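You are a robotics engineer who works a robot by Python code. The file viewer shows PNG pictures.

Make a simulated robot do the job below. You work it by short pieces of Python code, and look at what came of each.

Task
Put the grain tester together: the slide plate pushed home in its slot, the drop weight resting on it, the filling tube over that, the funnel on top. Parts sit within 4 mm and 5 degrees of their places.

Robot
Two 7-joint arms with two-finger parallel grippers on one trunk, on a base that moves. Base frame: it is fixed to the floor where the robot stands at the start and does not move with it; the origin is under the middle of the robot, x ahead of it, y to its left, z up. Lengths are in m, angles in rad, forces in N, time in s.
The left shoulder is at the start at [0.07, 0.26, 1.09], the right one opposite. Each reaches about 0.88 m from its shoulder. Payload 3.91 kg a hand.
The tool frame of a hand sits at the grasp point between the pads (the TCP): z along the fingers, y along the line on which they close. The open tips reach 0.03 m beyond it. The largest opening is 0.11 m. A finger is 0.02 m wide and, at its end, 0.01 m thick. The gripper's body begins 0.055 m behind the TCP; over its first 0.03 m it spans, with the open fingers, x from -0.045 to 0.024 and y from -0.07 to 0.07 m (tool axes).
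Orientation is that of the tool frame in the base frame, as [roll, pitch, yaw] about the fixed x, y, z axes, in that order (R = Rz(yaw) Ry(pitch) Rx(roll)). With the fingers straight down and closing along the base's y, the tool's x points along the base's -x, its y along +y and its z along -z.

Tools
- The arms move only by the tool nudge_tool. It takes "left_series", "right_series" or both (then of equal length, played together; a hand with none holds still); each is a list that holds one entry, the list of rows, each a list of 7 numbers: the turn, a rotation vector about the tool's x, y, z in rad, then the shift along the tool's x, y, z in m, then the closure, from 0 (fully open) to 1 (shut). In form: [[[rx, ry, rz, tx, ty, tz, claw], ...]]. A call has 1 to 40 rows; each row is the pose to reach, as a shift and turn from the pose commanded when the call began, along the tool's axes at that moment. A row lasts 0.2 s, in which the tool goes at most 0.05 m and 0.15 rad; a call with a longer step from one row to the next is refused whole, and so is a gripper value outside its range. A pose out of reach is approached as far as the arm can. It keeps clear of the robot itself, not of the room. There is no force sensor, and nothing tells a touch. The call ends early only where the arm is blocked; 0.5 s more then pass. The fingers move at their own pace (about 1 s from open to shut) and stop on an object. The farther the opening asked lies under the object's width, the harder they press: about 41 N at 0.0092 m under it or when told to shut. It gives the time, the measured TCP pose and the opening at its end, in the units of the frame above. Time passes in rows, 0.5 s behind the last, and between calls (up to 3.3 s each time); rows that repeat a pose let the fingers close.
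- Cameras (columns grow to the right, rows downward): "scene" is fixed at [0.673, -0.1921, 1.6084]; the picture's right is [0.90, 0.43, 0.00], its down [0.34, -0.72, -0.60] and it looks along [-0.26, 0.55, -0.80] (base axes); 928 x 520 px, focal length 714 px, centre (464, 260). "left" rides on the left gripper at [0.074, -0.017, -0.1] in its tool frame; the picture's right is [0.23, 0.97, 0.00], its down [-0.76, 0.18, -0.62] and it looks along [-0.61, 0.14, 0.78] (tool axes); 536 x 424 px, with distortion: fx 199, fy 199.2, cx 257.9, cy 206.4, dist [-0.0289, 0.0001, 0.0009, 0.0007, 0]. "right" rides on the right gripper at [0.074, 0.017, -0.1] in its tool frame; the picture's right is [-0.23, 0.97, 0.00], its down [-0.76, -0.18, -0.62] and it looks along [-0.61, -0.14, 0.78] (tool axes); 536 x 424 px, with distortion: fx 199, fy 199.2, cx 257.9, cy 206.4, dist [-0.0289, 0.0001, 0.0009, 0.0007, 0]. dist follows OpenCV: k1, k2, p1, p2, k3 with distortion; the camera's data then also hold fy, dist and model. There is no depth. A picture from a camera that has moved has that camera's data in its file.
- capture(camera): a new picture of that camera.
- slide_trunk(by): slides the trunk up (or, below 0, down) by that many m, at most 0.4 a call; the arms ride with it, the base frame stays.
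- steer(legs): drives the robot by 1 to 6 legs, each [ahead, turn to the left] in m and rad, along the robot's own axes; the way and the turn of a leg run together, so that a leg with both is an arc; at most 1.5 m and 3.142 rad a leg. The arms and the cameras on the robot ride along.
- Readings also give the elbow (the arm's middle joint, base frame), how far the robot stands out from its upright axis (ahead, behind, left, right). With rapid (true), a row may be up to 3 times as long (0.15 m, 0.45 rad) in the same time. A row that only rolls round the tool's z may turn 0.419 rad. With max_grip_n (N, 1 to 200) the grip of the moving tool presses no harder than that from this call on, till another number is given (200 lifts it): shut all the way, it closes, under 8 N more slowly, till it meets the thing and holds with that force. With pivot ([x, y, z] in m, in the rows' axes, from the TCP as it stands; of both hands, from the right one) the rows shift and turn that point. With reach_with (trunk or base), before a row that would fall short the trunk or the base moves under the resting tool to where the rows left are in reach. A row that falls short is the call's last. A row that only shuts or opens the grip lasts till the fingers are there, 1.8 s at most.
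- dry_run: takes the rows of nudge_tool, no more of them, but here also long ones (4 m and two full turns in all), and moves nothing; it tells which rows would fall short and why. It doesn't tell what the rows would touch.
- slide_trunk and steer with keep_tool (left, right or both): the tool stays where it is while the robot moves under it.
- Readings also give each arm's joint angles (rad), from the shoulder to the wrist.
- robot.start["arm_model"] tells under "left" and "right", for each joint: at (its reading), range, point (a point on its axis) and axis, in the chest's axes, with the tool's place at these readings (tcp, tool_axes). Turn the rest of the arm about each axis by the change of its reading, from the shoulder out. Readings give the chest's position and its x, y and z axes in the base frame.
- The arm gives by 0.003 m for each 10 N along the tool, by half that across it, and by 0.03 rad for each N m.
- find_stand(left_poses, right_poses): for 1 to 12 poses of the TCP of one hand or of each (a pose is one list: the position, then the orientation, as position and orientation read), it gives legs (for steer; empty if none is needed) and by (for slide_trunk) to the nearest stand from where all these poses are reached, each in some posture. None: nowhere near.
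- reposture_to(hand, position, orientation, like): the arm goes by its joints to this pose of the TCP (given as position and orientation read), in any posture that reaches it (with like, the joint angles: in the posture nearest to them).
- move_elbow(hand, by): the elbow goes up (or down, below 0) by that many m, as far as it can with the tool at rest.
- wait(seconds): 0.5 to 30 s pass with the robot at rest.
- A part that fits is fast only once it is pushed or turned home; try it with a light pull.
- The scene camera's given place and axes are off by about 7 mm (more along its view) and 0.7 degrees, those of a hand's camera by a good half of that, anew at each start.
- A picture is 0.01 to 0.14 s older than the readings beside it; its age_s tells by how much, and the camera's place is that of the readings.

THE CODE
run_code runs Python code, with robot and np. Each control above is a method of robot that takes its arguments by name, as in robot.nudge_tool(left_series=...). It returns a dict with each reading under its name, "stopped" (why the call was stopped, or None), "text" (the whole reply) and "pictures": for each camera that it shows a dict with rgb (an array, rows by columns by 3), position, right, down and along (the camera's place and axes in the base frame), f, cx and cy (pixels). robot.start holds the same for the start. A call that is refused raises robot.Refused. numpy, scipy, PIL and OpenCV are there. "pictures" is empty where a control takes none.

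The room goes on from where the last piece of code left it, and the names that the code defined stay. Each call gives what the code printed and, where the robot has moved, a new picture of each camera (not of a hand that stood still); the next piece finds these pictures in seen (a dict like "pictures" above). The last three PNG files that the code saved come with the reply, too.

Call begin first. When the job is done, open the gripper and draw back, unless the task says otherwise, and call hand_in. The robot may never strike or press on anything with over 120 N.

Request:
begin()

```text
The code runs in /workdir/runs/start0.
time_s: 0.0
left_position: [0.5541, 0.2615, 1.0118]
left_orientation: [3.14, 0.001, -3.14]
left_opening: 0.11
left_joint angles: [2.169, 0.49, -1.99, 1.578, -1.459, 0.52, 2.576]
left_elbow: [0.3624, 0.4145, 1.2768]
right_position: [0.3165, 0.0235, 1.151]
right_orientation: [-3.142, 0.0, 3.14]
right_opening: 0.1101
right_joint angles: [2.443, -0.003, -1.393, 1.812, -1.454, 0.88, -2.758]
right_elbow: [0.3108, -0.2269, 1.386]
trunk travel left (down, up): [-0.6, 0.34]
robot x, y, heading: [0.0006, 0.003, 0.003]
stands out: [0.606, 0.284, 0.493, 0.323]
chest position: [-0.0004, -0.0006, 1.0883]
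chest axes: [[1.0, 0.0, -0.0002], [0.0, 1.0, -0.0001], [0.0002, 0.0001, 1.0]]
at 0 s; pictures: scene, right, left
```

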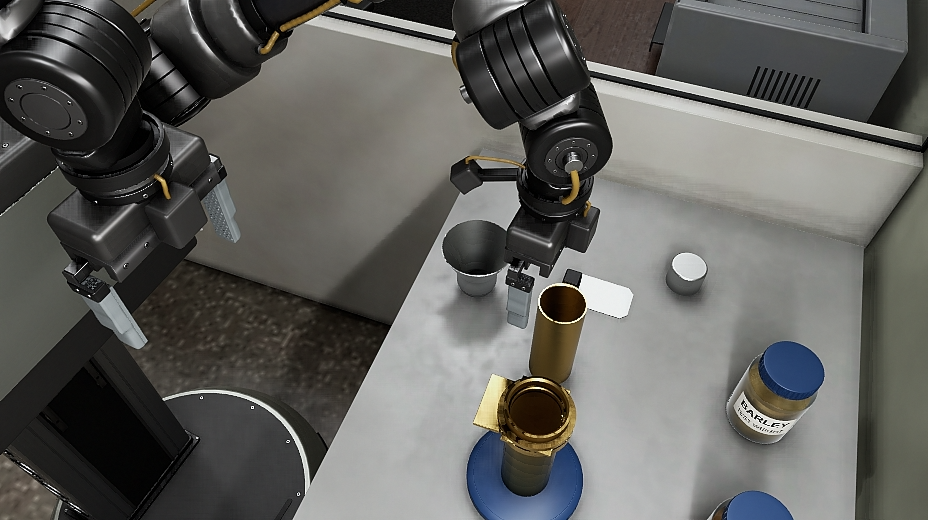

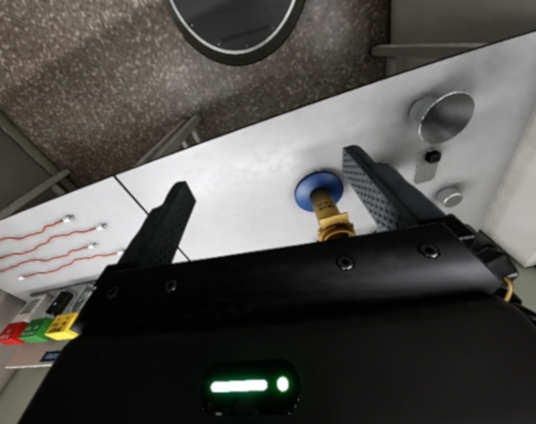

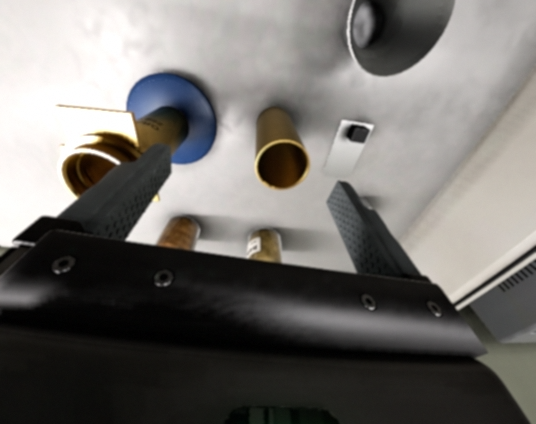

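```python
import cv2, json
from PIL import Image
print(robot.start.keys())
for k,v in robot.start['pictures'].items():
    print(k,{a:(b if a!='rgb' else b.shape) for a,b in v.items()})
print(robot.start['arm_model'])
def crop(p,x0,y0,x1,y1,s,name):
    im=Image.fromarray(p['rgb'][y0:y1,x0:x1]).resize(((x1-x0)*s,(y1-y0)*s),Image.BICUBIC); im.save(name)
P0=robot.start['pictures']
crop(P0['scene'],420,200,740,520,3,'a.png')
crop(P0['left'],40,0,480,260,3,'b.png')
crop(P0['right'],270,70,500,260,4,'c.png')
```

```text
dict_keys(['stopped', 'text', 'time_s', 'left_position', 'left_orientation', 'left_opening', 'left_joint angles', 'left_elbow', 'right_position', 'right_orientation', 'right_opening', 'right_joint angles', 'right_elbow', 'trunk travel left (down, up)', 'robot x, y, heading', 'stands out', 'chest position', 'chest axes', 'pictures', 'arm_model'])
scene {'position': array([ 0.673 , -0.1921,  1.6084]), 'right': array([0.9031, 0.4295, 0.    ]), 'down': array([ 0.3423, -0.7196, -0.6041]), 'along': array([-0.2595,  0.5456, -0.7969]), 'f': 714.3, 'cx': 464.0, 'cy': 260.0, 'age_s': 0.054, 'rgb': (520, 928, 3)}
right {'position': array([0.2412, 0.0404, 1.2513]), 'right': array([ 2.271e-01,  9.739e-01, -1.000e-04]), 'down': array([ 0.7601, -0.1772,  0.6251]), 'along': array([ 0.6088, -0.1421, -0.7805]), 'f': 199.0, 'cx': 257.9, 'cy': 206.4, 'fy': 199.2, 'dist': array([-0.0289,  0.0001,  0.0009,  0.0007,  0.    ]), 'model': 'radial', 'age_s': 0.039, 'rgb': (424, 536, 3)}
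left {'position': array([0.4804, 0.2433, 1.1114]), 'right': array([-2.270e-01,  9.739e-01,  6.000e-04]), 'down': array([0.7621, 0.1773, 0.6226]), 'along': array([ 0.6063,  0.1418, -0.7825]), 'f': 199.0, 'cx': 257.9, 'cy': 206.4, 'fy': 199.2, 'dist': array([-0.0289,  0.0001,  0.0009,  0.0007,  0.    ]), 'model': 'radial', 'age_s': 0.021, 'rgb': (424, 536, 3)}
{'left': {'at': [2.17032, 0.48974, -1.98915, 1.5776, -1.45997, 0.52046, 2.57611], 'range': [[-1.15192, 2.96706], [-0.40143, 2.56563], [-2.56563, 2.56563], [0.03491, 2.51327], [-1.46608, 1.46608], [-2.00713, 2.00713], [-3.00197, 3.00197]], 'point': [[0.0698, 0.1876, 0.0001], [0.0698, 0.26, 0.0001], [0.1525, 0.3134, 0.0567], [0.3636, 0.413, 0.1857], [0.5207, 0.2395, 0.1788], [0.5533, 0.2602, 0.1115], [0.5533, 0.2602, 0.0565]], 'axis': [[0.0, -1.0, -0.0001], [-0.5643, -0.0001, 0.8255], [-0.7285, -0.4704, -0.4981], [0.3579, 0.3586, -0.8622], [-0.7324, -0.4649, -0.4974], [-0.536, 0.8442, 0.0003], [0.0001, -0.0003, 1.0]], 'slides': [False, False, False, False, False, False, False], 'tcp': [0.5533, 0.2603, -0.0785], 'tool_axes': [[-1.0, -0.0002, 0.0001], [-0.0002, 1.0, 0.0003], [-0.0001, 0.0003, -1.0]]}, 'right': {'at': [2.44416, -0.00367, -1.39225, 1.81113, -1.45368, 0.88017, -2.75814], 'range': [[-1.15192, 2.96706], [-0.40143, 2.56563], [-2.56563, 2.56563], [0.03491, 2.51327], [-1.46608, 1.46608], [-2.00713, 2.00713], [-3.00197, 3.00197]], 'point': [[0.0698, -0.1879, 0.0001], [0.0698, -0.2603, 0.0001], [0.1427, -0.2599, 0.0871], [0.3085, -0.2284, 0.2936], [0.2601, 0.0005, 0.3003], [0.3156, 0.0229, 0.2509], [0.3156, 0.0229, 0.1959]], 'axis': [[0.0, -1.0, -0.0001], [0.7666, 0.0001, -0.6421], [0.6421, 0.0035, 0.7666], [-0.754, -0.1777, 0.6324], [0.5907, 0.2377, 0.7711], [-0.3734, 0.9277, 0.0001], [0.0004, 0.0003, -1.0]], 'slides':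 [False, False, False, False, False, False, False], 'tcp': [0.3157, 0.0229, 0.0609], 'tool_axes': [[-1.0, 0.0008, -0.0004], [0.0008, 1.0, 0.0003], [0.0004, 0.0003, -1.0]]}}
at 0 s; pictures: a.png, b.png, c.png
```

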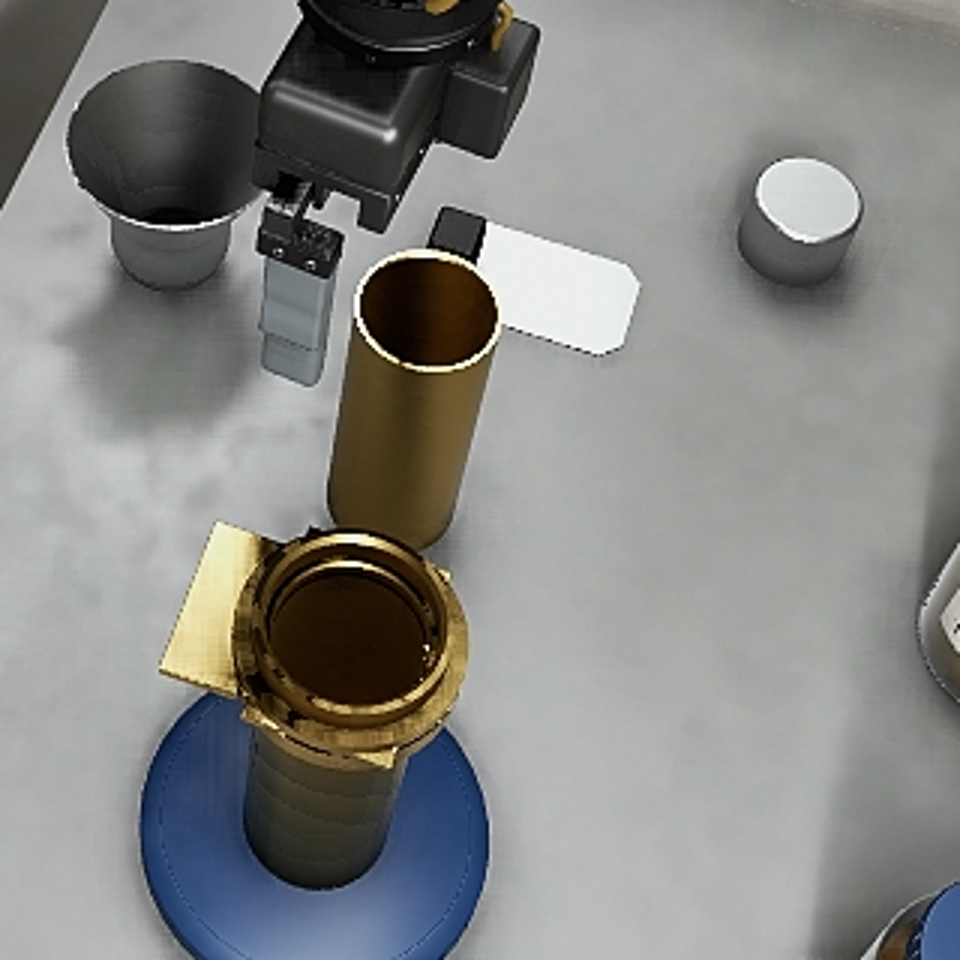

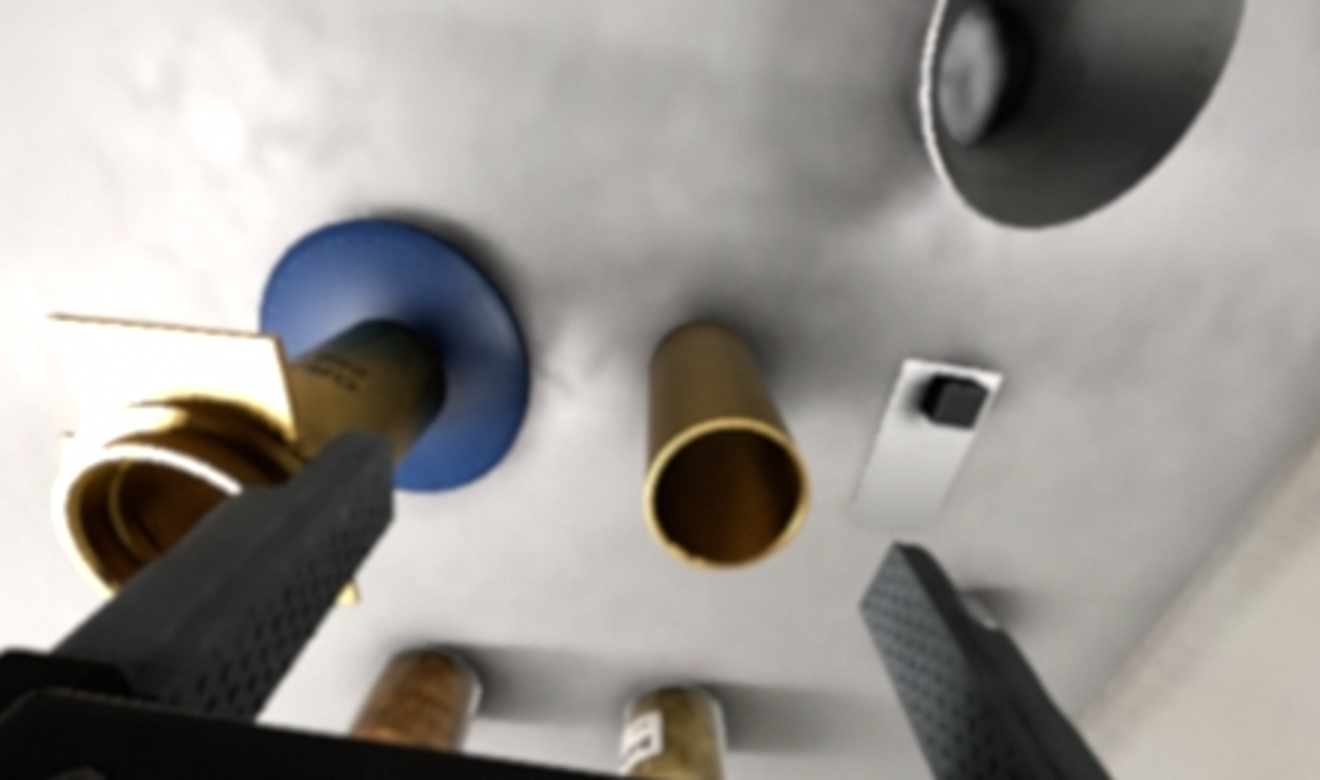

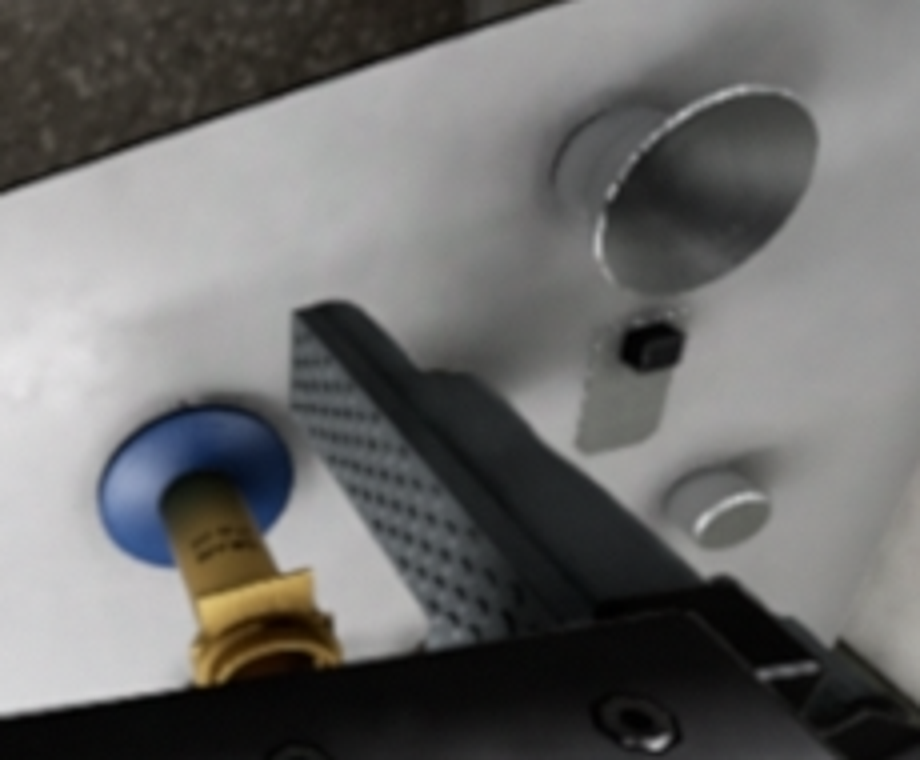

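```python
from scipy.spatial.transform import Rotation as Rot
from scipy.optimize import least_squares
np.set_printoptions(precision=4,suppress=True,linewidth=150)
def K(p): return np.array([[p['f'],0,p['cx']],[0,p.get('fy',p['f']),p['cy']],[0,0,1.]])
def Rc(p): return np.stack([p['right'],p['down'],p['along']],1)
def ray(p,u,v):
    d=p.get('dist',np.zeros(5))
    n=cv2.undistortPoints(np.array([[[u,v]]],float),K(p),np.array(d,float))[0,0]
    r=Rc(p)@np.array([n[0],n[1],1.]); return np.array(p['position']),r/np.linalg.norm(r)
def proj(p,X):
    X=np.atleast_2d(np.array(X,float)); c=(X-p['position'])@Rc(p)
    uv,_=cv2.projectPoints(c,np.zeros(3),np.zeros(3),K(p),np.array(p.get('dist',np.zeros(5)),float))
    return uv[:,0]
def tri(obs):
    A=np.zeros((3,3));b=np.zeros(3);rs=[]
    for p,u,v in obs:
        o,d=ray(p,u,v);M=np.eye(3)-np.outer(d,d);A+=M;b+=M@o;rs.append((o,M))
    X=np.linalg.solve(A,b)
    return X,[round(float(np.linalg.norm(M@(X-o))),4) for o,M in rs]
def onz(p,u,v,z):
    o,d=ray(p,u,v);return o+d*(z-o[2])/d[2]
S,L,R_=P0['scene'],P0['left'],P0['right']
sa=lambda x,y:(S,420+x/3,200+y/3)
lb=lambda x,y:(L,40+x/3,y/3)
rc=lambda x,y:(R_,270+x/4,70+y/4)
print('tube top',tri([sa(428,311),lb(727,494)]))
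print('shelf corner +y',tri([sa(218,522),lb(277,337),rc(312,572)]))
print('shelf corner -y',tri([sa(161,671),lb(50,316),rc(199,600)]))
print('knob top',tri([sa(459,228),lb(957,402),rc(660,350)]))
print('weight top',tri([sa(808,198),rc(730,520)]))
print('funnel top',tri([sa(170,143),rc(708,190)]))
print('plate corner',tri([sa(610,352),lb(855,520),rc(580,450)]))
print('meas top',tri([sa(355,622),lb(170,530)]))
```

```text
tube top (array([0.5773, 0.2934, 0.8931]), [0.0042, 0.0042])
shelf corner +y (array([0.5438, 0.1531, 0.9365]), [0.0076, 0.0024, 0.0089])
shelf corner -y (array([0.55  , 0.0938, 0.9379]), [0.0082, 0.0029, 0.0098])
knob top (array([0.5529, 0.4319, 0.7753]), [0.0101, 0.0042, 0.0075])
weight top (array([0.7003, 0.5078, 0.7926]), [0.0103, 0.0103])
funnel top (array([0.4254, 0.3744, 0.8374]), [0.0099, 0.0099])
plate corner (array([0.6423, 0.4156, 0.7525]), [0.0138, 0.0059, 0.008])
meas top (array([0.6039, 0.1202, 0.9541]), [0.0022, 0.0022])
at 0 s; pictures: none, as the robot has not moved
```

```python
import pickle
def Rm(rpy): return Rot.from_euler('xyz',rpy).as_matrix()
state={'r':robot.start}
cmd={h:(np.array(robot.start[h+'_position']),Rm(robot.start[h+'_orientation'])) for h in('left','right')}
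claw={'left':0.,'right':0.}
views=[]
def meas(h,r=None):
    r=r or state['r']; return np.array(r[h+'_position']),Rm(r[h+'_orientation'])
def down(yaw=0,tilt=0,roll=0):
    # yaw about z (deg); tilt>0 turns the fingers from down toward the heading
    return (Rot.from_euler('z',yaw,degrees=True)*Rot.from_euler('y',-tilt,degrees=True)*Rot.from_euler('x',roll,degrees=True)).as_matrix()@np.diag([-1,1,-1.])
def rows_to(h,p,R,c=None,step=0.03,rstep=0.1,hold=0,ease=True):
    p0,R0=cmd[h]; c=claw[h] if c is None else c
    t=R0.T@(np.array(p)-p0); rv=Rot.from_matrix(R0.T@R).as_rotvec()
    n=int(max(1,np.ceil(np.linalg.norm(t)/step),np.ceil(np.linalg.norm(rv)/rstep)))
    s=np.arange(1,n+1)/n
    if ease and n>=3:
        m=min(40-hold,int(np.ceil(n*1.3))+1); u=np.arange(1,m+1)/m
        w=np.minimum(np.minimum(np.arange(1,m+1),np.arange(m,0,-1)),3).astype(float); s=np.cumsum(w)/w.sum()
    rows=[list(map(float,np.r_[rv*a,t*a,c])) for a in s]
    return rows+[rows[-1]]*hold
def move(h,p=None,R=None,c=None,step=0.03,rstep=0.1,hold=1,quiet=False,**kw):
    p=cmd[h][0] if p is None else np.array(p,float); R=cmd[h][1] if R is None else R
    rows=rows_to(h,p,R,c,step,rstep,hold)
    r=robot.nudge_tool(**{h+'_series':[rows]},**kw); state['r']=r
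    if c is not None: claw[h]=c
    pm,Rr=meas(h,r)
    cmd[h]=(p,R)
    e=pm-p; er=Rot.from_matrix(Rr@R.T).as_rotvec()
    if r['stopped']:
        print('STOPPED',r['stopped'],r['text']); cmd[h]=(pm,Rr)
    if not quiet: print(h,'at',pm,'err mm',np.round(e*1000,1),'rot err deg',np.round(np.degrees(er),2),'open',r[h+'_opening'],'t',r['time_s'])
    return r
def dry(h,p,R):
    r=robot.dry_run(**{h+'_series':[rows_to(h,p,R)]}); print(r['text']); return r
def snap(h,name=None):
    r=robot.capture(camera=h); p=dict(r['pictures'][h]); p['cam']=h
    if h!='scene':
        rr=r if h+'_position' in r else state['r']
        p['tp'],p['tR']=meas(h,rr)
    views.append(p)
    Image.fromarray(p['rgb']).save(f'v{len(views)-1}.bmp')
    return len(views)-1
for k in('scene','left','right'):
    p=dict(P0[k]);p['cam']=k
    if k!='scene': p['tp'],p['tR']=meas(k,robot.start)
    views.append(p)
r=move('left',[0.47,0.30,1.06],down(0,0))
print(r['text'])
print(snap('left'))
r=robot.capture(camera='left');print(r['text'],r.keys())
```

```text
left at [0.4696 0.2981 1.0605] err mm [-0.4 -1.9  0.5] rot err deg [ 0.09 -0.06  0.09] open 0.11 t 1.8
time_s: 1.8
left_position: [0.4696, 0.2981, 1.0605]
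left_orientation: [3.14, 0.001, -3.14]
left_opening: 0.11
left_joint angles: [2.496, 0.618, -2.19, 1.915, -1.319, 0.67, 2.719]
left_elbow: [0.2801, 0.4578, 1.338]
right_position: [0.3165, 0.0234, 1.1509]
right_orientation: [-3.142, 0.0, 3.139]
right_opening: 0.1101
right_joint angles: [2.443, -0.003, -1.393, 1.81, -1.454, 0.88, -2.759]
right_elbow: [0.308, -0.2296, 1.3821]
left joints allow a turn about the tool's z of: [5.76, -0.175]
trunk travel left (down, up): [-0.6, 0.34]
robot x, y, heading: [0.0006, 0.003, 0.003]
stands out: [0.522, 0.284, 0.538, 0.323]
chest position: [-0.0006, -0.0008, 1.0884]
chest axes: [[1.0, 0.0, 0.0001], [0.0, 1.0, 0.0001], [-0.0001, -0.0001, 1.0]]
3
taken dict_keys(['stopped', 'text', 'taken', 'pictures'])
at 2 s; pictures: scene, left
```

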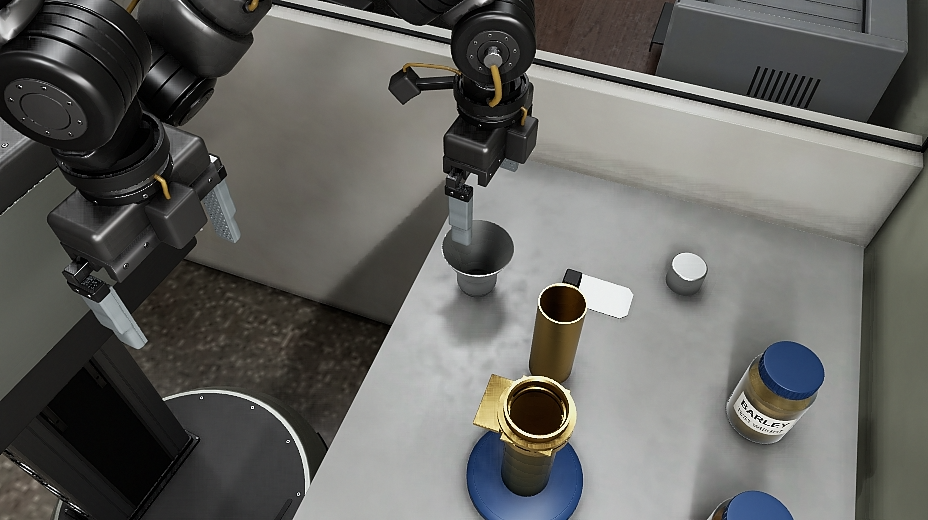

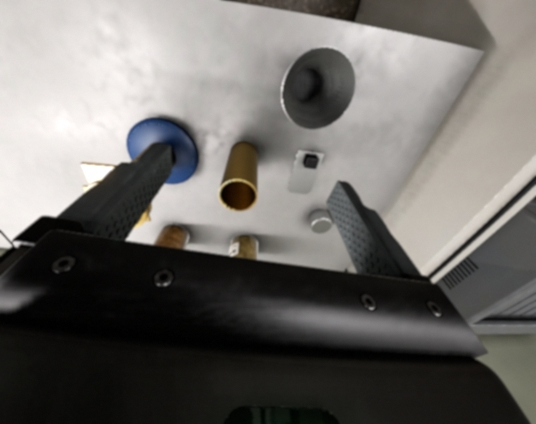

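```python
r=move('right',[0.38,-0.2,1.13],down(0,0)); print(snap('right'))
cmd['left']=meas('left')
ids=[]
for p,R in [([0.56,0.14,1.06],down(0,0)),([0.62,0.14,1.04],down(0,0)),([0.56,0.13,1.03],down(0,30))]:
    move('left',p,R,hold=2); ids.append(snap('left'))
print(ids)
for i,n in zip(ids,'abc'): crop(views[i],80,0,460,280,3,n+'.png')
```

```text
right at [ 0.3752 -0.1879  1.1288] err mm [-4.8 12.1 -1.2] rot err deg [ 0.02 -0.   -0.09] open 0.1101 t 4.7
4
left at [0.5601 0.1397 1.0595] err mm [ 0.1 -0.3 -0.5] rot err deg [0.09 0.06 0.09] open 0.11 t 7.4
left at [0.6185 0.1385 1.0385] err mm [-1.5 -1.5 -1.5] rot err deg [0.09 0.06 0.09] open 0.11 t 9.0
left at [0.5723 0.1343 1.0319] err mm [12.3  4.3  1.9] rot err deg [-0.07  5.25 -0.25] open 0.11 t 11.1
[5, 6, 7]
at 11 s; pictures: scene, right, left, a.png, b.png, c.png
```

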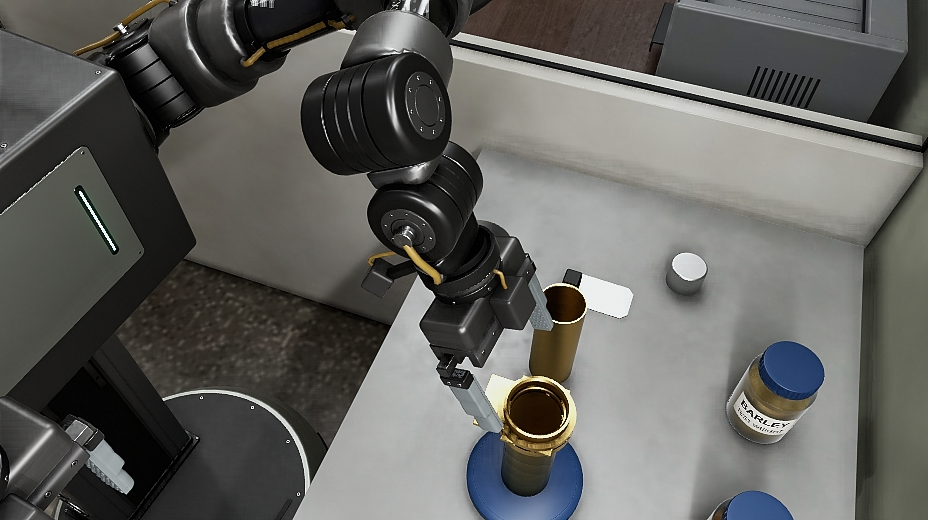

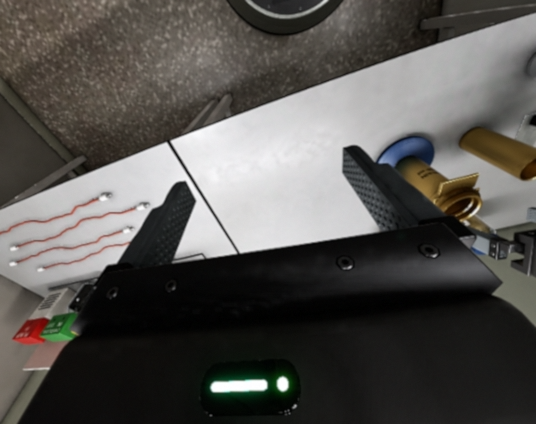

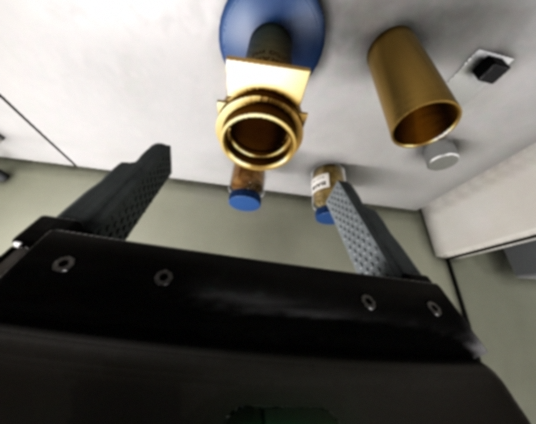

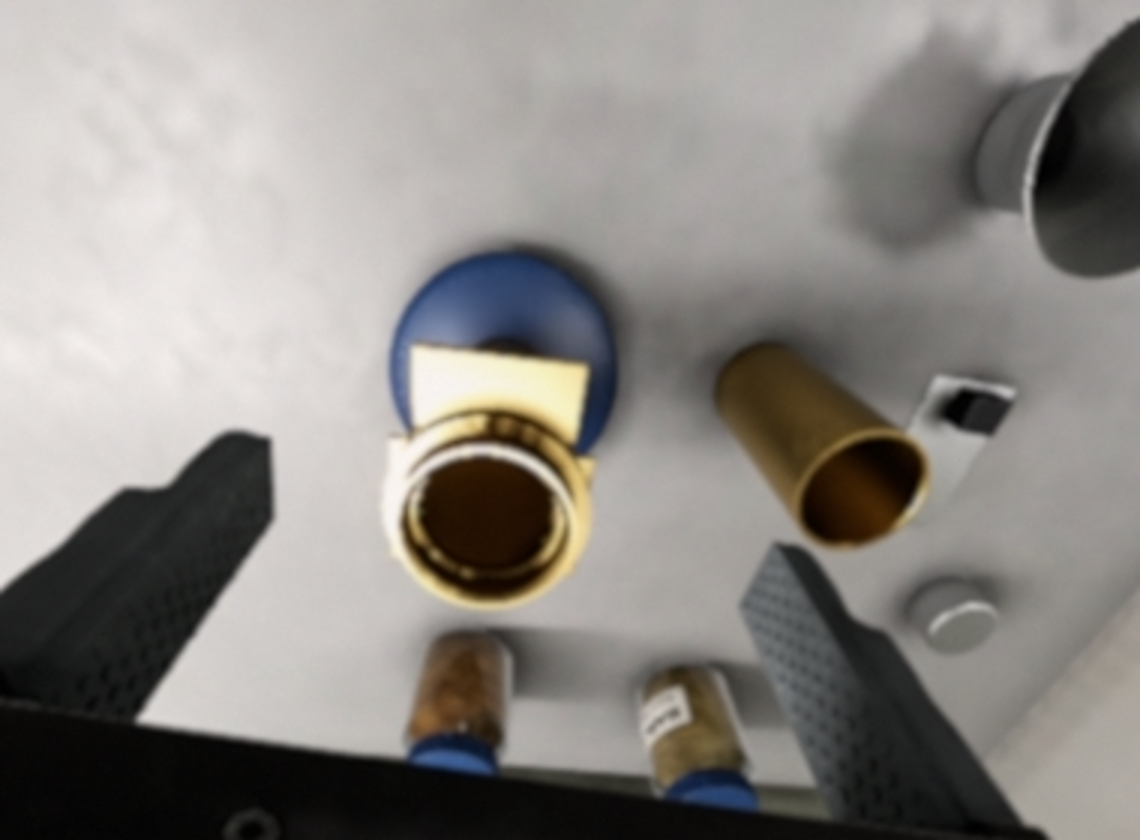

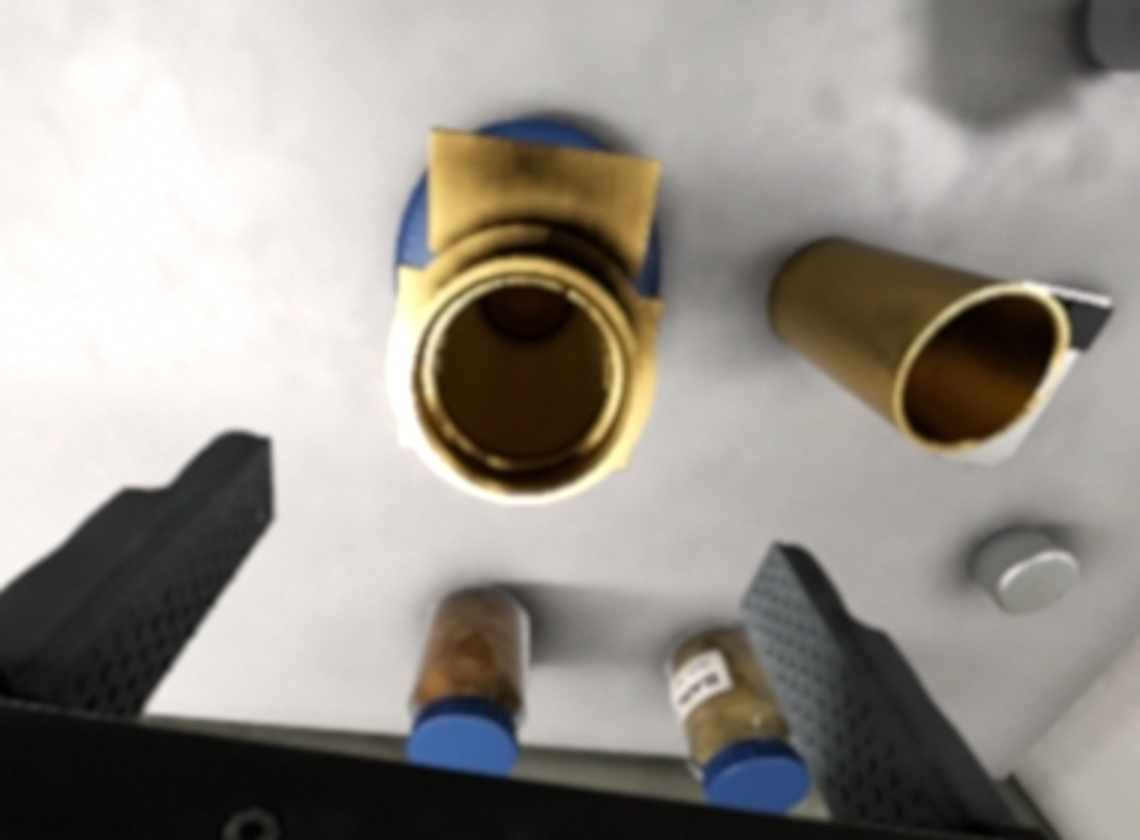

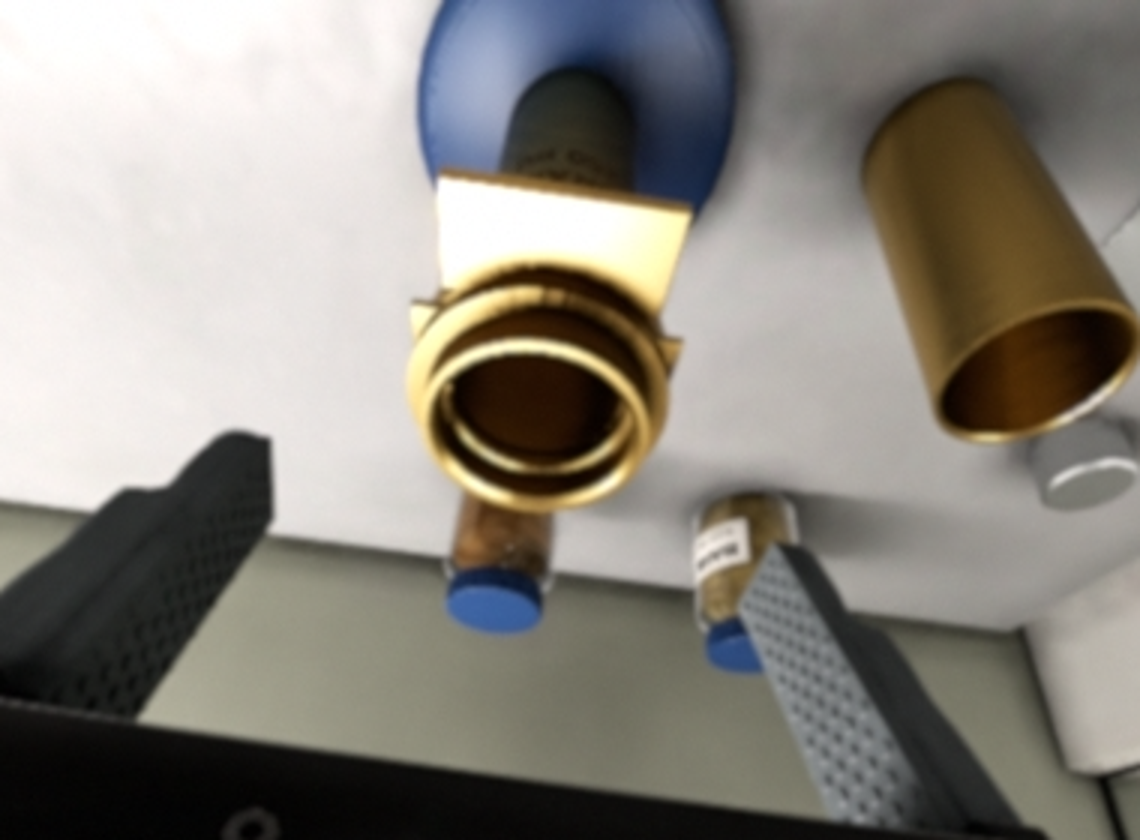

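```python
print(state['r']['text']); print(state['r'].keys())
r=robot.wait(seconds=1); print(r['text']); state['r']=r
```

```text
time_s: 11.1
left_position: [0.5723, 0.1343, 1.0319]
left_orientation: [-3.14, 0.432, 3.138]
left_opening: 0.11
left_joint angles: [2.086, 0.346, -1.688, 1.794, -1.463, 0.056, 3.014]
left_elbow: [0.3906, 0.3591, 1.2672]
left hand out of reach, approached as far as the arm can: row 8 (row 8: joint 5, 7 at its end (1 is at the shoulder); short by 0.009 m and 0.07 rad)
right_position: [0.3751, -0.1882, 1.1286]
right_orientation: [-3.142, 0.0, 3.139]
right_opening: 0.1101
right_joint angles: [2.96, 0.298, -2.457, 2.135, -0.628, 0.956, -3.012]
right_elbow: [0.1566, -0.3515, 1.4474]
left joints allow a turn about the tool's z of: [6.109, 0.0]
trunk travel left (down, up): [-0.6, 0.34]
robot x, y, heading: [0.0006, 0.003, 0.003]
stands out: [0.593, 0.284, 0.42, 0.428]
chest position: [-0.0007, -0.0011, 1.0883]
chest axes: [[1.0, 0.0, 0.0001], [0.0, 1.0, 0.0003], [-0.0001, -0.0003, 1.0]]
dict_keys(['stopped', 'text', 'time_s', 'left_position', 'left_orientation', 'left_opening', 'left_joint angles', 'left_elbow', 'left hand out of reach, approached as far as the arm can', 'right_position', 'right_orientation', 'right_opening', 'right_joint angles', 'right_elbow', "left joints allow a turn about the tool's z of", 'trunk travel left (down, up)', 'robot x, y, heading', 'stands out', 'chest position', 'chest axes', 'pictures'])
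time_s: 12.1
left_position: [0.5725, 0.1344, 1.0316]
left_orientation: [-3.14, 0.432, 3.136]
left_opening: 0.11
left_joint angles: [2.086, 0.344, -1.689, 1.792, -1.463, 0.058, 3.014]
left_elbow: [0.3906, 0.3591, 1.2672]
right_position: [0.3754, -0.188, 1.1285]
right_orientation: [-3.142, 0.0, 3.14]
right_opening: 0.1101
right_joint angles: [2.96, 0.298, -2.457, 2.135, -0.628, 0.956, -3.012]
right_elbow: [0.1566, -0.3515, 1.4474]
trunk travel left (down, up): [-0.6, 0.34]
robot x, y, heading: [0.0006, 0.003, 0.003]
stands out: [0.593, 0.284, 0.42, 0.427]
chest position: [-0.0005, -0.0009, 1.0883]
chest axes: [[1.0, 0.0, -0.0001], [0.0, 1.0, 0.0001], [0.0001, -0.0001, 1.0]]
at 12 s; pictures: scene
```

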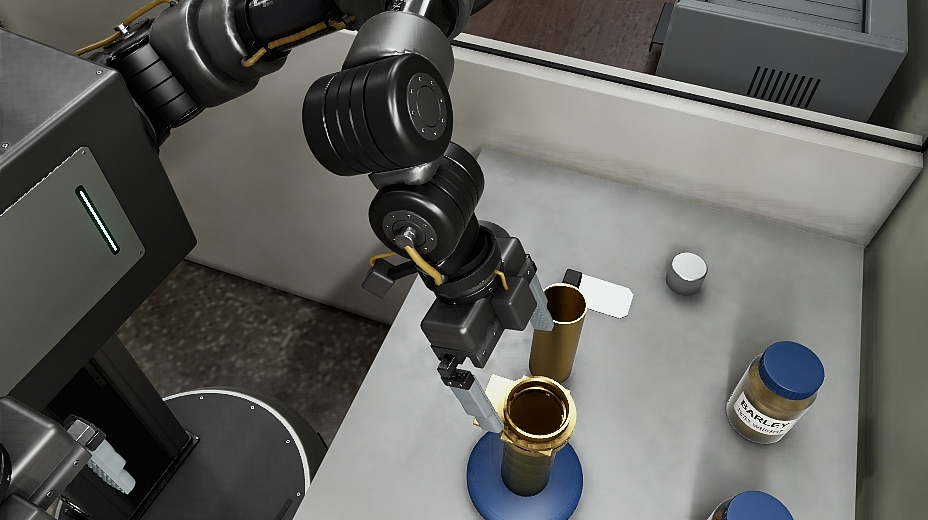

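```python
AM=robot.start['arm_model']
def fk(h,q,all_=False):
    m=AM[h];T=np.eye(4);pts=[]
    for i in range(7):
        a=np.array(m['axis'][i]);a/=np.linalg.norm(a);p=np.array(m['point'][i])
        pts.append((T@np.r_[p,1])[:3])
        R=Rot.from_rotvec(a*(q[i]-m['at'][i])).as_matrix()
        A=np.eye(4);A[:3,:3]=R;A[:3,3]=p-R@p;T=T@A
    P=(T@np.r_[m['tcp'],1])[:3];R=T[:3,:3]@np.array(m['tool_axes']).T
    return (P,R,pts) if all_ else (P,R)
r=state['r'];print(fk('left',r['left_joint angles'])[0]+r['chest position'],r['left_position'])
def ik(h,p,R,chest,q0,w=0.003):
    rg=np.array(AM[h]['range']);mid=rg.mean(1);half=(rg[:,1]-rg[:,0])/2
    def f(q):
        P,Rr=fk(h,q);return np.r_[(P+chest-p)*10,Rot.from_matrix(Rr@R.T).as_rotvec()*3,w*10*np.exp(-(half-np.abs(q-mid))*4)]
    s=least_squares(f,np.clip(q0,rg[:,0]+1e-3,rg[:,1]-1e-3),bounds=(rg[:,0],rg[:,1]),max_nfev=60)
    return s.x,np.linalg.norm(s.fun[:6]),(half-np.abs(s.x-mid)).min()
q0=np.array(robot.start['left_joint angles'])
for dz in(0,0.1,0.2,0.3):
    print('trunk',dz)
    for nm,p,R in[('knob',[.553,.432,.79],down(0)),('ins0',[.46,.115,.97],down(6)),('ins1',[.56,.12,.97],down(6)),('w',[.70,.5,.8],down(0)),('top',[.6,.125,1.2],down(0)),('view',[.52,.13,1.0],down(0,40))]:
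        q,e,m=ik('left',np.array(p),R,np.array([0,0,1.088+dz]),q0);print(' ',nm,np.round(q,2),round(e,3),round(m,2))
```

```text
[0.5705 0.1325 1.0298] [0.5725, 0.1344, 1.0316]
trunk 0
  knob [ 1.83  0.8  -2.2   1.49 -1.15  0.21  2.25] 0.0 0.32
  ins0 [ 2.04  0.29 -1.76  1.74 -1.47  0.5   3.  ] 0.509 0.0
  ins1 [ 2.09  0.2  -1.99  1.51 -1.3   0.53  2.95] 0.001 0.05
  w [ 1.61  0.37 -2.57  0.38 -1.03  0.88  1.85] 0.241 0.0
  top [ 2.49 -0.13 -2.57  0.95 -1.3   1.31  2.38] 0.26 0.0
  view [ 1.95  0.48 -1.57  2.05 -1.47 -0.24  3.  ] 0.684 0.0
trunk 0.1
  knob [ 1.56  0.77 -2.09  1.35 -1.05  0.1   2.18] 0.0 0.41
  ins0 [ 1.75  0.33 -1.69  1.76 -1.47  0.23  3.  ] 0.548 0.0
  ins1 [ 1.86  0.23 -1.91  1.53 -1.31  0.29  2.97] 0.002 0.03
  w [ 1.42  0.36 -2.57  0.3  -0.81  0.86  1.99] 0.306 0.0
  top [ 2.35 -0.04 -2.4   1.1  -1.23  1.06  2.55] 0.001 0.17
  view [ 1.62  0.5  -1.53  2.1  -1.47 -0.58  3.  ] 0.654 0.0
trunk 0.2
  knob [ 1.29  0.69 -1.97  1.09 -0.95  0.06  2.04] 0.0 0.51
  ins0 [ 1.47  0.34 -1.63  1.74 -1.47 -0.06  3.  ] 0.397 0.0
  ins1 [ 1.63  0.22 -1.89  1.46 -1.27  0.1   2.91] 0.001 0.09
  w [ 1.24  0.34 -2.57  0.23 -0.59  0.8   2.14] 0.515 0.0
  top [ 2.18  0.09 -2.21  1.3  -1.19  0.74  2.72] 0.0 0.28
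  view [ 1.33  0.47 -1.53  2.05 -1.47 -0.9   3.  ] 0.43 0.0
trunk 0.3
  knob [ 1.05  0.47 -1.95  0.59 -0.83  0.2   1.86] 0.0 0.56
  ins0 [ 1.22  0.31 -1.59  1.66 -1.47 -0.33  3.  ] 0.078 0.0
  ins1 [ 1.42  0.19 -1.89  1.28 -1.2  -0.04  2.78] 0.0 0.22
  w [ 1.08  0.33 -2.57  0.2  -0.4   0.7   2.27] 0.873 0.0
  top [ 1.97  0.14 -2.11  1.35 -1.18  0.49  2.77] 0.0 0.23
  view [ 1.1   0.38 -1.54  1.91 -1.47 -1.15  3.  ] 0.046 0.0
at 12 s; pictures: none, as the robot has not moved
```

```python
rng=np.random.default_rng(0)
def ikall(h,p,R,dz,n=14):
    rg=np.array(AM[h]['range']);out=[]
    for k in range(n):
        q,e,m=ik(h,np.array(p),R,np.array([0,0,1.088+dz]),rng.uniform(rg[:,0],rg[:,1]))
        if e<0.01 and not any(np.abs(q-o[0]).max()<0.3 for o in out): out.append((q,m))
    return sorted(out,key=lambda o:-o[1])
for dz in(0,0.15):
    print('trunk',dz)
    for nm,p,y,t in[('knob',[.553,.432,.79],0,0),('ins0',[.46,.115,.97],6,0),('ins1',[.56,.12,.97],6,0),('w',[.70,.5,.8],0,0),('top',[.6,.125,1.2],0,0)]:
      for fl in(0,180):
        for q,m in ikall('left',p,down(y+fl,t),dz,8)[:3]: print(' ',nm,fl,np.round(q,2),round(m,2),'elbow',np.round(fk('left',q,True)[2][3]+[0,0,1.088+dz],2))
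```

```text
trunk 0
  knob 0 [ 1.83  0.8  -2.2   1.49 -1.15  0.21  2.25] 0.32 elbow [0.35 0.51 1.14]
  knob 0 [ 1.7  -0.15  1.93  1.47  1.24  0.16 -2.9 ] 0.11 elbow [0.45 0.23 1.13]
  knob 0 [-1.12  2.49  0.47  1.56 -0.76  0.36  2.43] 0.03 elbow [0.36 0.48 1.2 ]
  knob 180 [ 1.83  0.8  -2.2   1.49 -1.15  0.21 -0.89] 0.32 elbow [0.35 0.51 1.14]
  knob 180 [ 1.83 -0.09  2.19  1.52  0.99  0.28  0.13] 0.31 elbow [0.44 0.25 1.17]
  knob 180 [-1.12  2.49  0.47  1.56 -0.76  0.36 -0.71] 0.04 elbow [0.36 0.48 1.2 ]
  ins0 180 [ 2.29  0.25 -2.09  1.99 -1.    0.51  0.24] 0.47 elbow [0.36 0.33 1.32]
  ins1 180 [ 2.2   0.15 -2.19  1.56 -1.07  0.62 -0.1 ] 0.38 elbow [0.39 0.29 1.29]
  w 0 [ 1.2   0.31  0.08  0.45  0.31 -1.68 -0.64] 0.33 elbow [0.42 0.38 0.99]
  w 180 [ 1.22  0.31  0.07  0.41  0.38 -1.66  2.44] 0.35 elbow [0.42 0.38 0.99]
trunk 0.15
  knob 0 [ 1.42  0.74 -2.03  1.24 -1.    0.07  2.12] 0.46 elbow [0.36 0.49 1.18]
  knob 0 [ 1.39 -0.09  1.97  1.2   1.12 -0.02 -2.71] 0.29 elbow [0.44 0.25 1.16]
  knob 0 [ 0.47  0.16  0.29  1.37  0.04 -1.86 -0.37] 0.14 elbow [0.26 0.33 0.92]
  knob 180 [ 1.42  0.74 -2.03  1.24 -1.    0.07 -1.03] 0.46 elbow [0.36 0.49 1.18]
  knob 180 [ 1.47 -0.06  2.14  1.24  0.99  0.08  0.33] 0.34 elbow [0.45 0.26 1.18]
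  knob 180 [ 0.6   0.09  0.7   1.23 -1.05 -1.93 -2.77] 0.08 elbow [0.3  0.32 0.94]
  ins0 0 [ 2.01  0.16 -2.26  1.99 -0.85  0.17 -2.87] 0.13 elbow [0.42 0.3  1.38]
  ins0 180 [ 1.92  0.23 -2.11  1.98 -1.02  0.14  0.23] 0.45 elbow [0.43 0.32 1.35]
  ins1 180 [ 1.87  0.18 -2.15  1.56 -1.05  0.3  -0.09] 0.41 elbow [0.43 0.3  1.33]
  top 180 [ 2.29  0.03 -2.31  1.23 -1.16  0.9  -0.46] 0.26 elbow [0.37 0.25 1.47]
at 12 s; pictures: none, as the robot has not moved
```

```python
def move(h,p=None,R=None,c=None,step=0.03,rstep=0.1,hold=1,quiet=False,check=True,**kw):
    p=cmd[h][0] if p is None else np.array(p,float); R=cmd[h][1] if R is None else R
    rows=rows_to(h,p,R,c,step,rstep,hold)
    if check:
        d=robot.dry_run(**{h+'_series':[rows]})
        state['dry']=d
        if 'short' in d['text'] and 'no row' not in d['text'].lower(): 
            print('DRY:',d['text']); raise RuntimeError('unreachable')
    r=robot.nudge_tool(**{h+'_series':[rows]},**kw); state['r']=r
    if c is not None: claw[h]=c
    pm,Rr=meas(h,r)
    cmd[h]=(p,R)
    e=pm-p; er=Rot.from_matrix(Rr@R.T).as_rotvec()
    bad=[k for k in r if 'reach' in k or 'block' in k]
    if not quiet: print(h,'at',pm,'err mm',np.round(e*1000,1),'rot err deg',np.round(np.degrees(er),2),'open',r[h+'_opening'],'q',r[h+'_joint angles'])
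    if r['stopped'] or bad:
        print('STOPPED',r['text']); cmd[h]=(pm,Rr); raise RuntimeError('stopped')
    return r
def sync(h):
    cmd[h]=meas(h)
def trunk(by,**kw):
    r=robot.slide_trunk(by=by,**kw); state['r']=r; sync('left'); sync('right'); print('trunk',r['chest position'],r['left_position'],r['right_position'],r['stopped'])
sync('left');sync('right')
print(robot.dry_run(left_series=[rows_to('left',[0.57,0.2,1.05],down(0,0))])['text'])
print(robot.dry_run(left_series=[rows_to('left',[0.97,0.2,1.05],down(0,0))])['text'])
```

```text
every row is in reach
left hand would fall short: row 9, 10, 11, 12, 13, 14, 15, 16, 17, 18, 19, 20 (row 9: joint 3 at its end (1 is at the shoulder); short by 0.01 m and 0.017 rad; no clear posture reaches the last pose from here; it does with the base 0.3 m ahead and 0.0 to the left and the trunk moved by 0.15; with reach_with the robot looks for a place from which the rows are in reach)
at 12 s; pictures: scene
```

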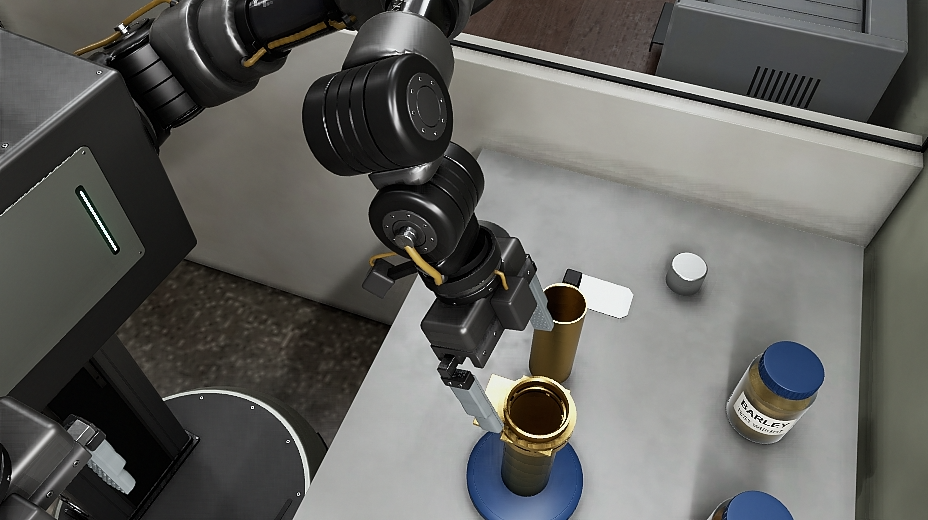

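```python
for nm,uv in[('corner far',(864,247)),('corner near',(482,147)),('edge',(297,518)),('back',(856,518)),('funnel foot',(476,283)),('weight foot',(685,281)),('tube foot',(550,366)),('jar',(757,420))]: print(nm,onz(S,*uv,0.755))
o,d=ray(S,922,150);Y=onz(S,864,247,0.755)[1];print('wall top',o+d*(Y-o[1])/d[1])
o,d=ray(S,600,78);print('wall top',o+d*(Y-o[1])/d[1])
```

```text
corner far [0.9336 0.6757 0.755 ]
corner near [0.319  0.6235 0.755 ]
edge [ 0.3813 -0.0363  0.755 ]
back [0.9754 0.2462 0.755 ]
funnel foot [0.4291 0.3616 0.755 ]
weight foot [0.7044 0.4965 0.755 ]
tube foot [0.5768 0.2801 0.755 ]
jar [0.8448 0.3211 0.755 ]
wall top [0.9215 0.6757 0.9528]
wall top [0.4859 0.6757 0.9201]
at 12 s; pictures: none, as the robot has not moved
```

```python
def move(h,p=None,R=None,c=None,step=0.03,rstep=0.1,hold=1,quiet=False,check=True,**kw):
    p=cmd[h][0] if p is None else np.array(p,float); R=cmd[h][1] if R is None else R
    rows=rows_to(h,p,R,c,step,rstep,hold)
    if check:
        d=robot.dry_run(**{h+'_series':[rows]})
        if 'every row is in reach' not in d['text']: 
            print('DRY:',d['text']); raise RuntimeError('unreachable')
    r=robot.nudge_tool(**{h+'_series':[rows]},**kw); state['r']=r
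    if c is not None: claw[h]=c
    pm,Rr=meas(h,r)
    cmd[h]=(p,R)
    e=pm-p; er=Rot.from_matrix(Rr@R.T).as_rotvec()
    bad=[k for k in r if 'reach' in k or 'block' in k]
    if not quiet: print(h,'at',pm,'err mm',np.round(e*1000,1),'rot err deg',np.round(np.degrees(er),2),'open',r[h+'_opening'],'q',r[h+'_joint angles'])
    if r['stopped'] or bad:
        print('STOPPED',r['text']); cmd[h]=(pm,Rr); raise RuntimeError('stopped')
    return r
def look(h,p,R,**kw):
    move(h,p,R,hold=2,**kw); state['r']=robot.wait(seconds=0.6); i=snap(h); print('view',i); return i
move('left',[0.57,0.22,1.05],down(0,0))
ids=[look('left',[0.58,0.31,0.97],down(0,0))]
ids.append(look('left',[0.60,0.43,0.95],down(0,0)))
ids.append(look('left',[0.60,0.45,0.86],down(0,0)))
for i,n in zip(ids,'abc'): crop(views[i],40,0,480,280,3,n+'.png')
```

```text
left at [0.5679 0.2185 1.0498] err mm [-2.1 -1.5 -0.2] rot err deg [-0.15 -0.    0.15] open 0.11 q [2.316, 0.311, -2.206, 1.477, -1.283, 0.733, 2.616]
left at [0.5777 0.3084 0.9705] err mm [-2.3 -1.6  0.5] rot err deg [-0.15 -0.    0.03] open 0.11 q [2.211, 0.487, -2.304, 1.529, -1.194, 0.574, 2.515]
view 8
left at [0.5992 0.4281 0.9493] err mm [-0.8 -1.9 -0.7] rot err deg [-0.15 -0.    0.15] open 0.11 q [2.154, 0.595, -2.417, 1.272, -1.237, 0.597, 2.147]
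view 9
left at [0.5995 0.4483 0.8583] err mm [-0.5 -1.7 -1.7] rot err deg [-0.15 -0.    0.03] open 0.11 q [1.95, 0.675, -2.307, 1.25, -1.189, 0.433, 2.121]
view 10
at 22 s; pictures: scene, left, a.png, b.png, c.png
```

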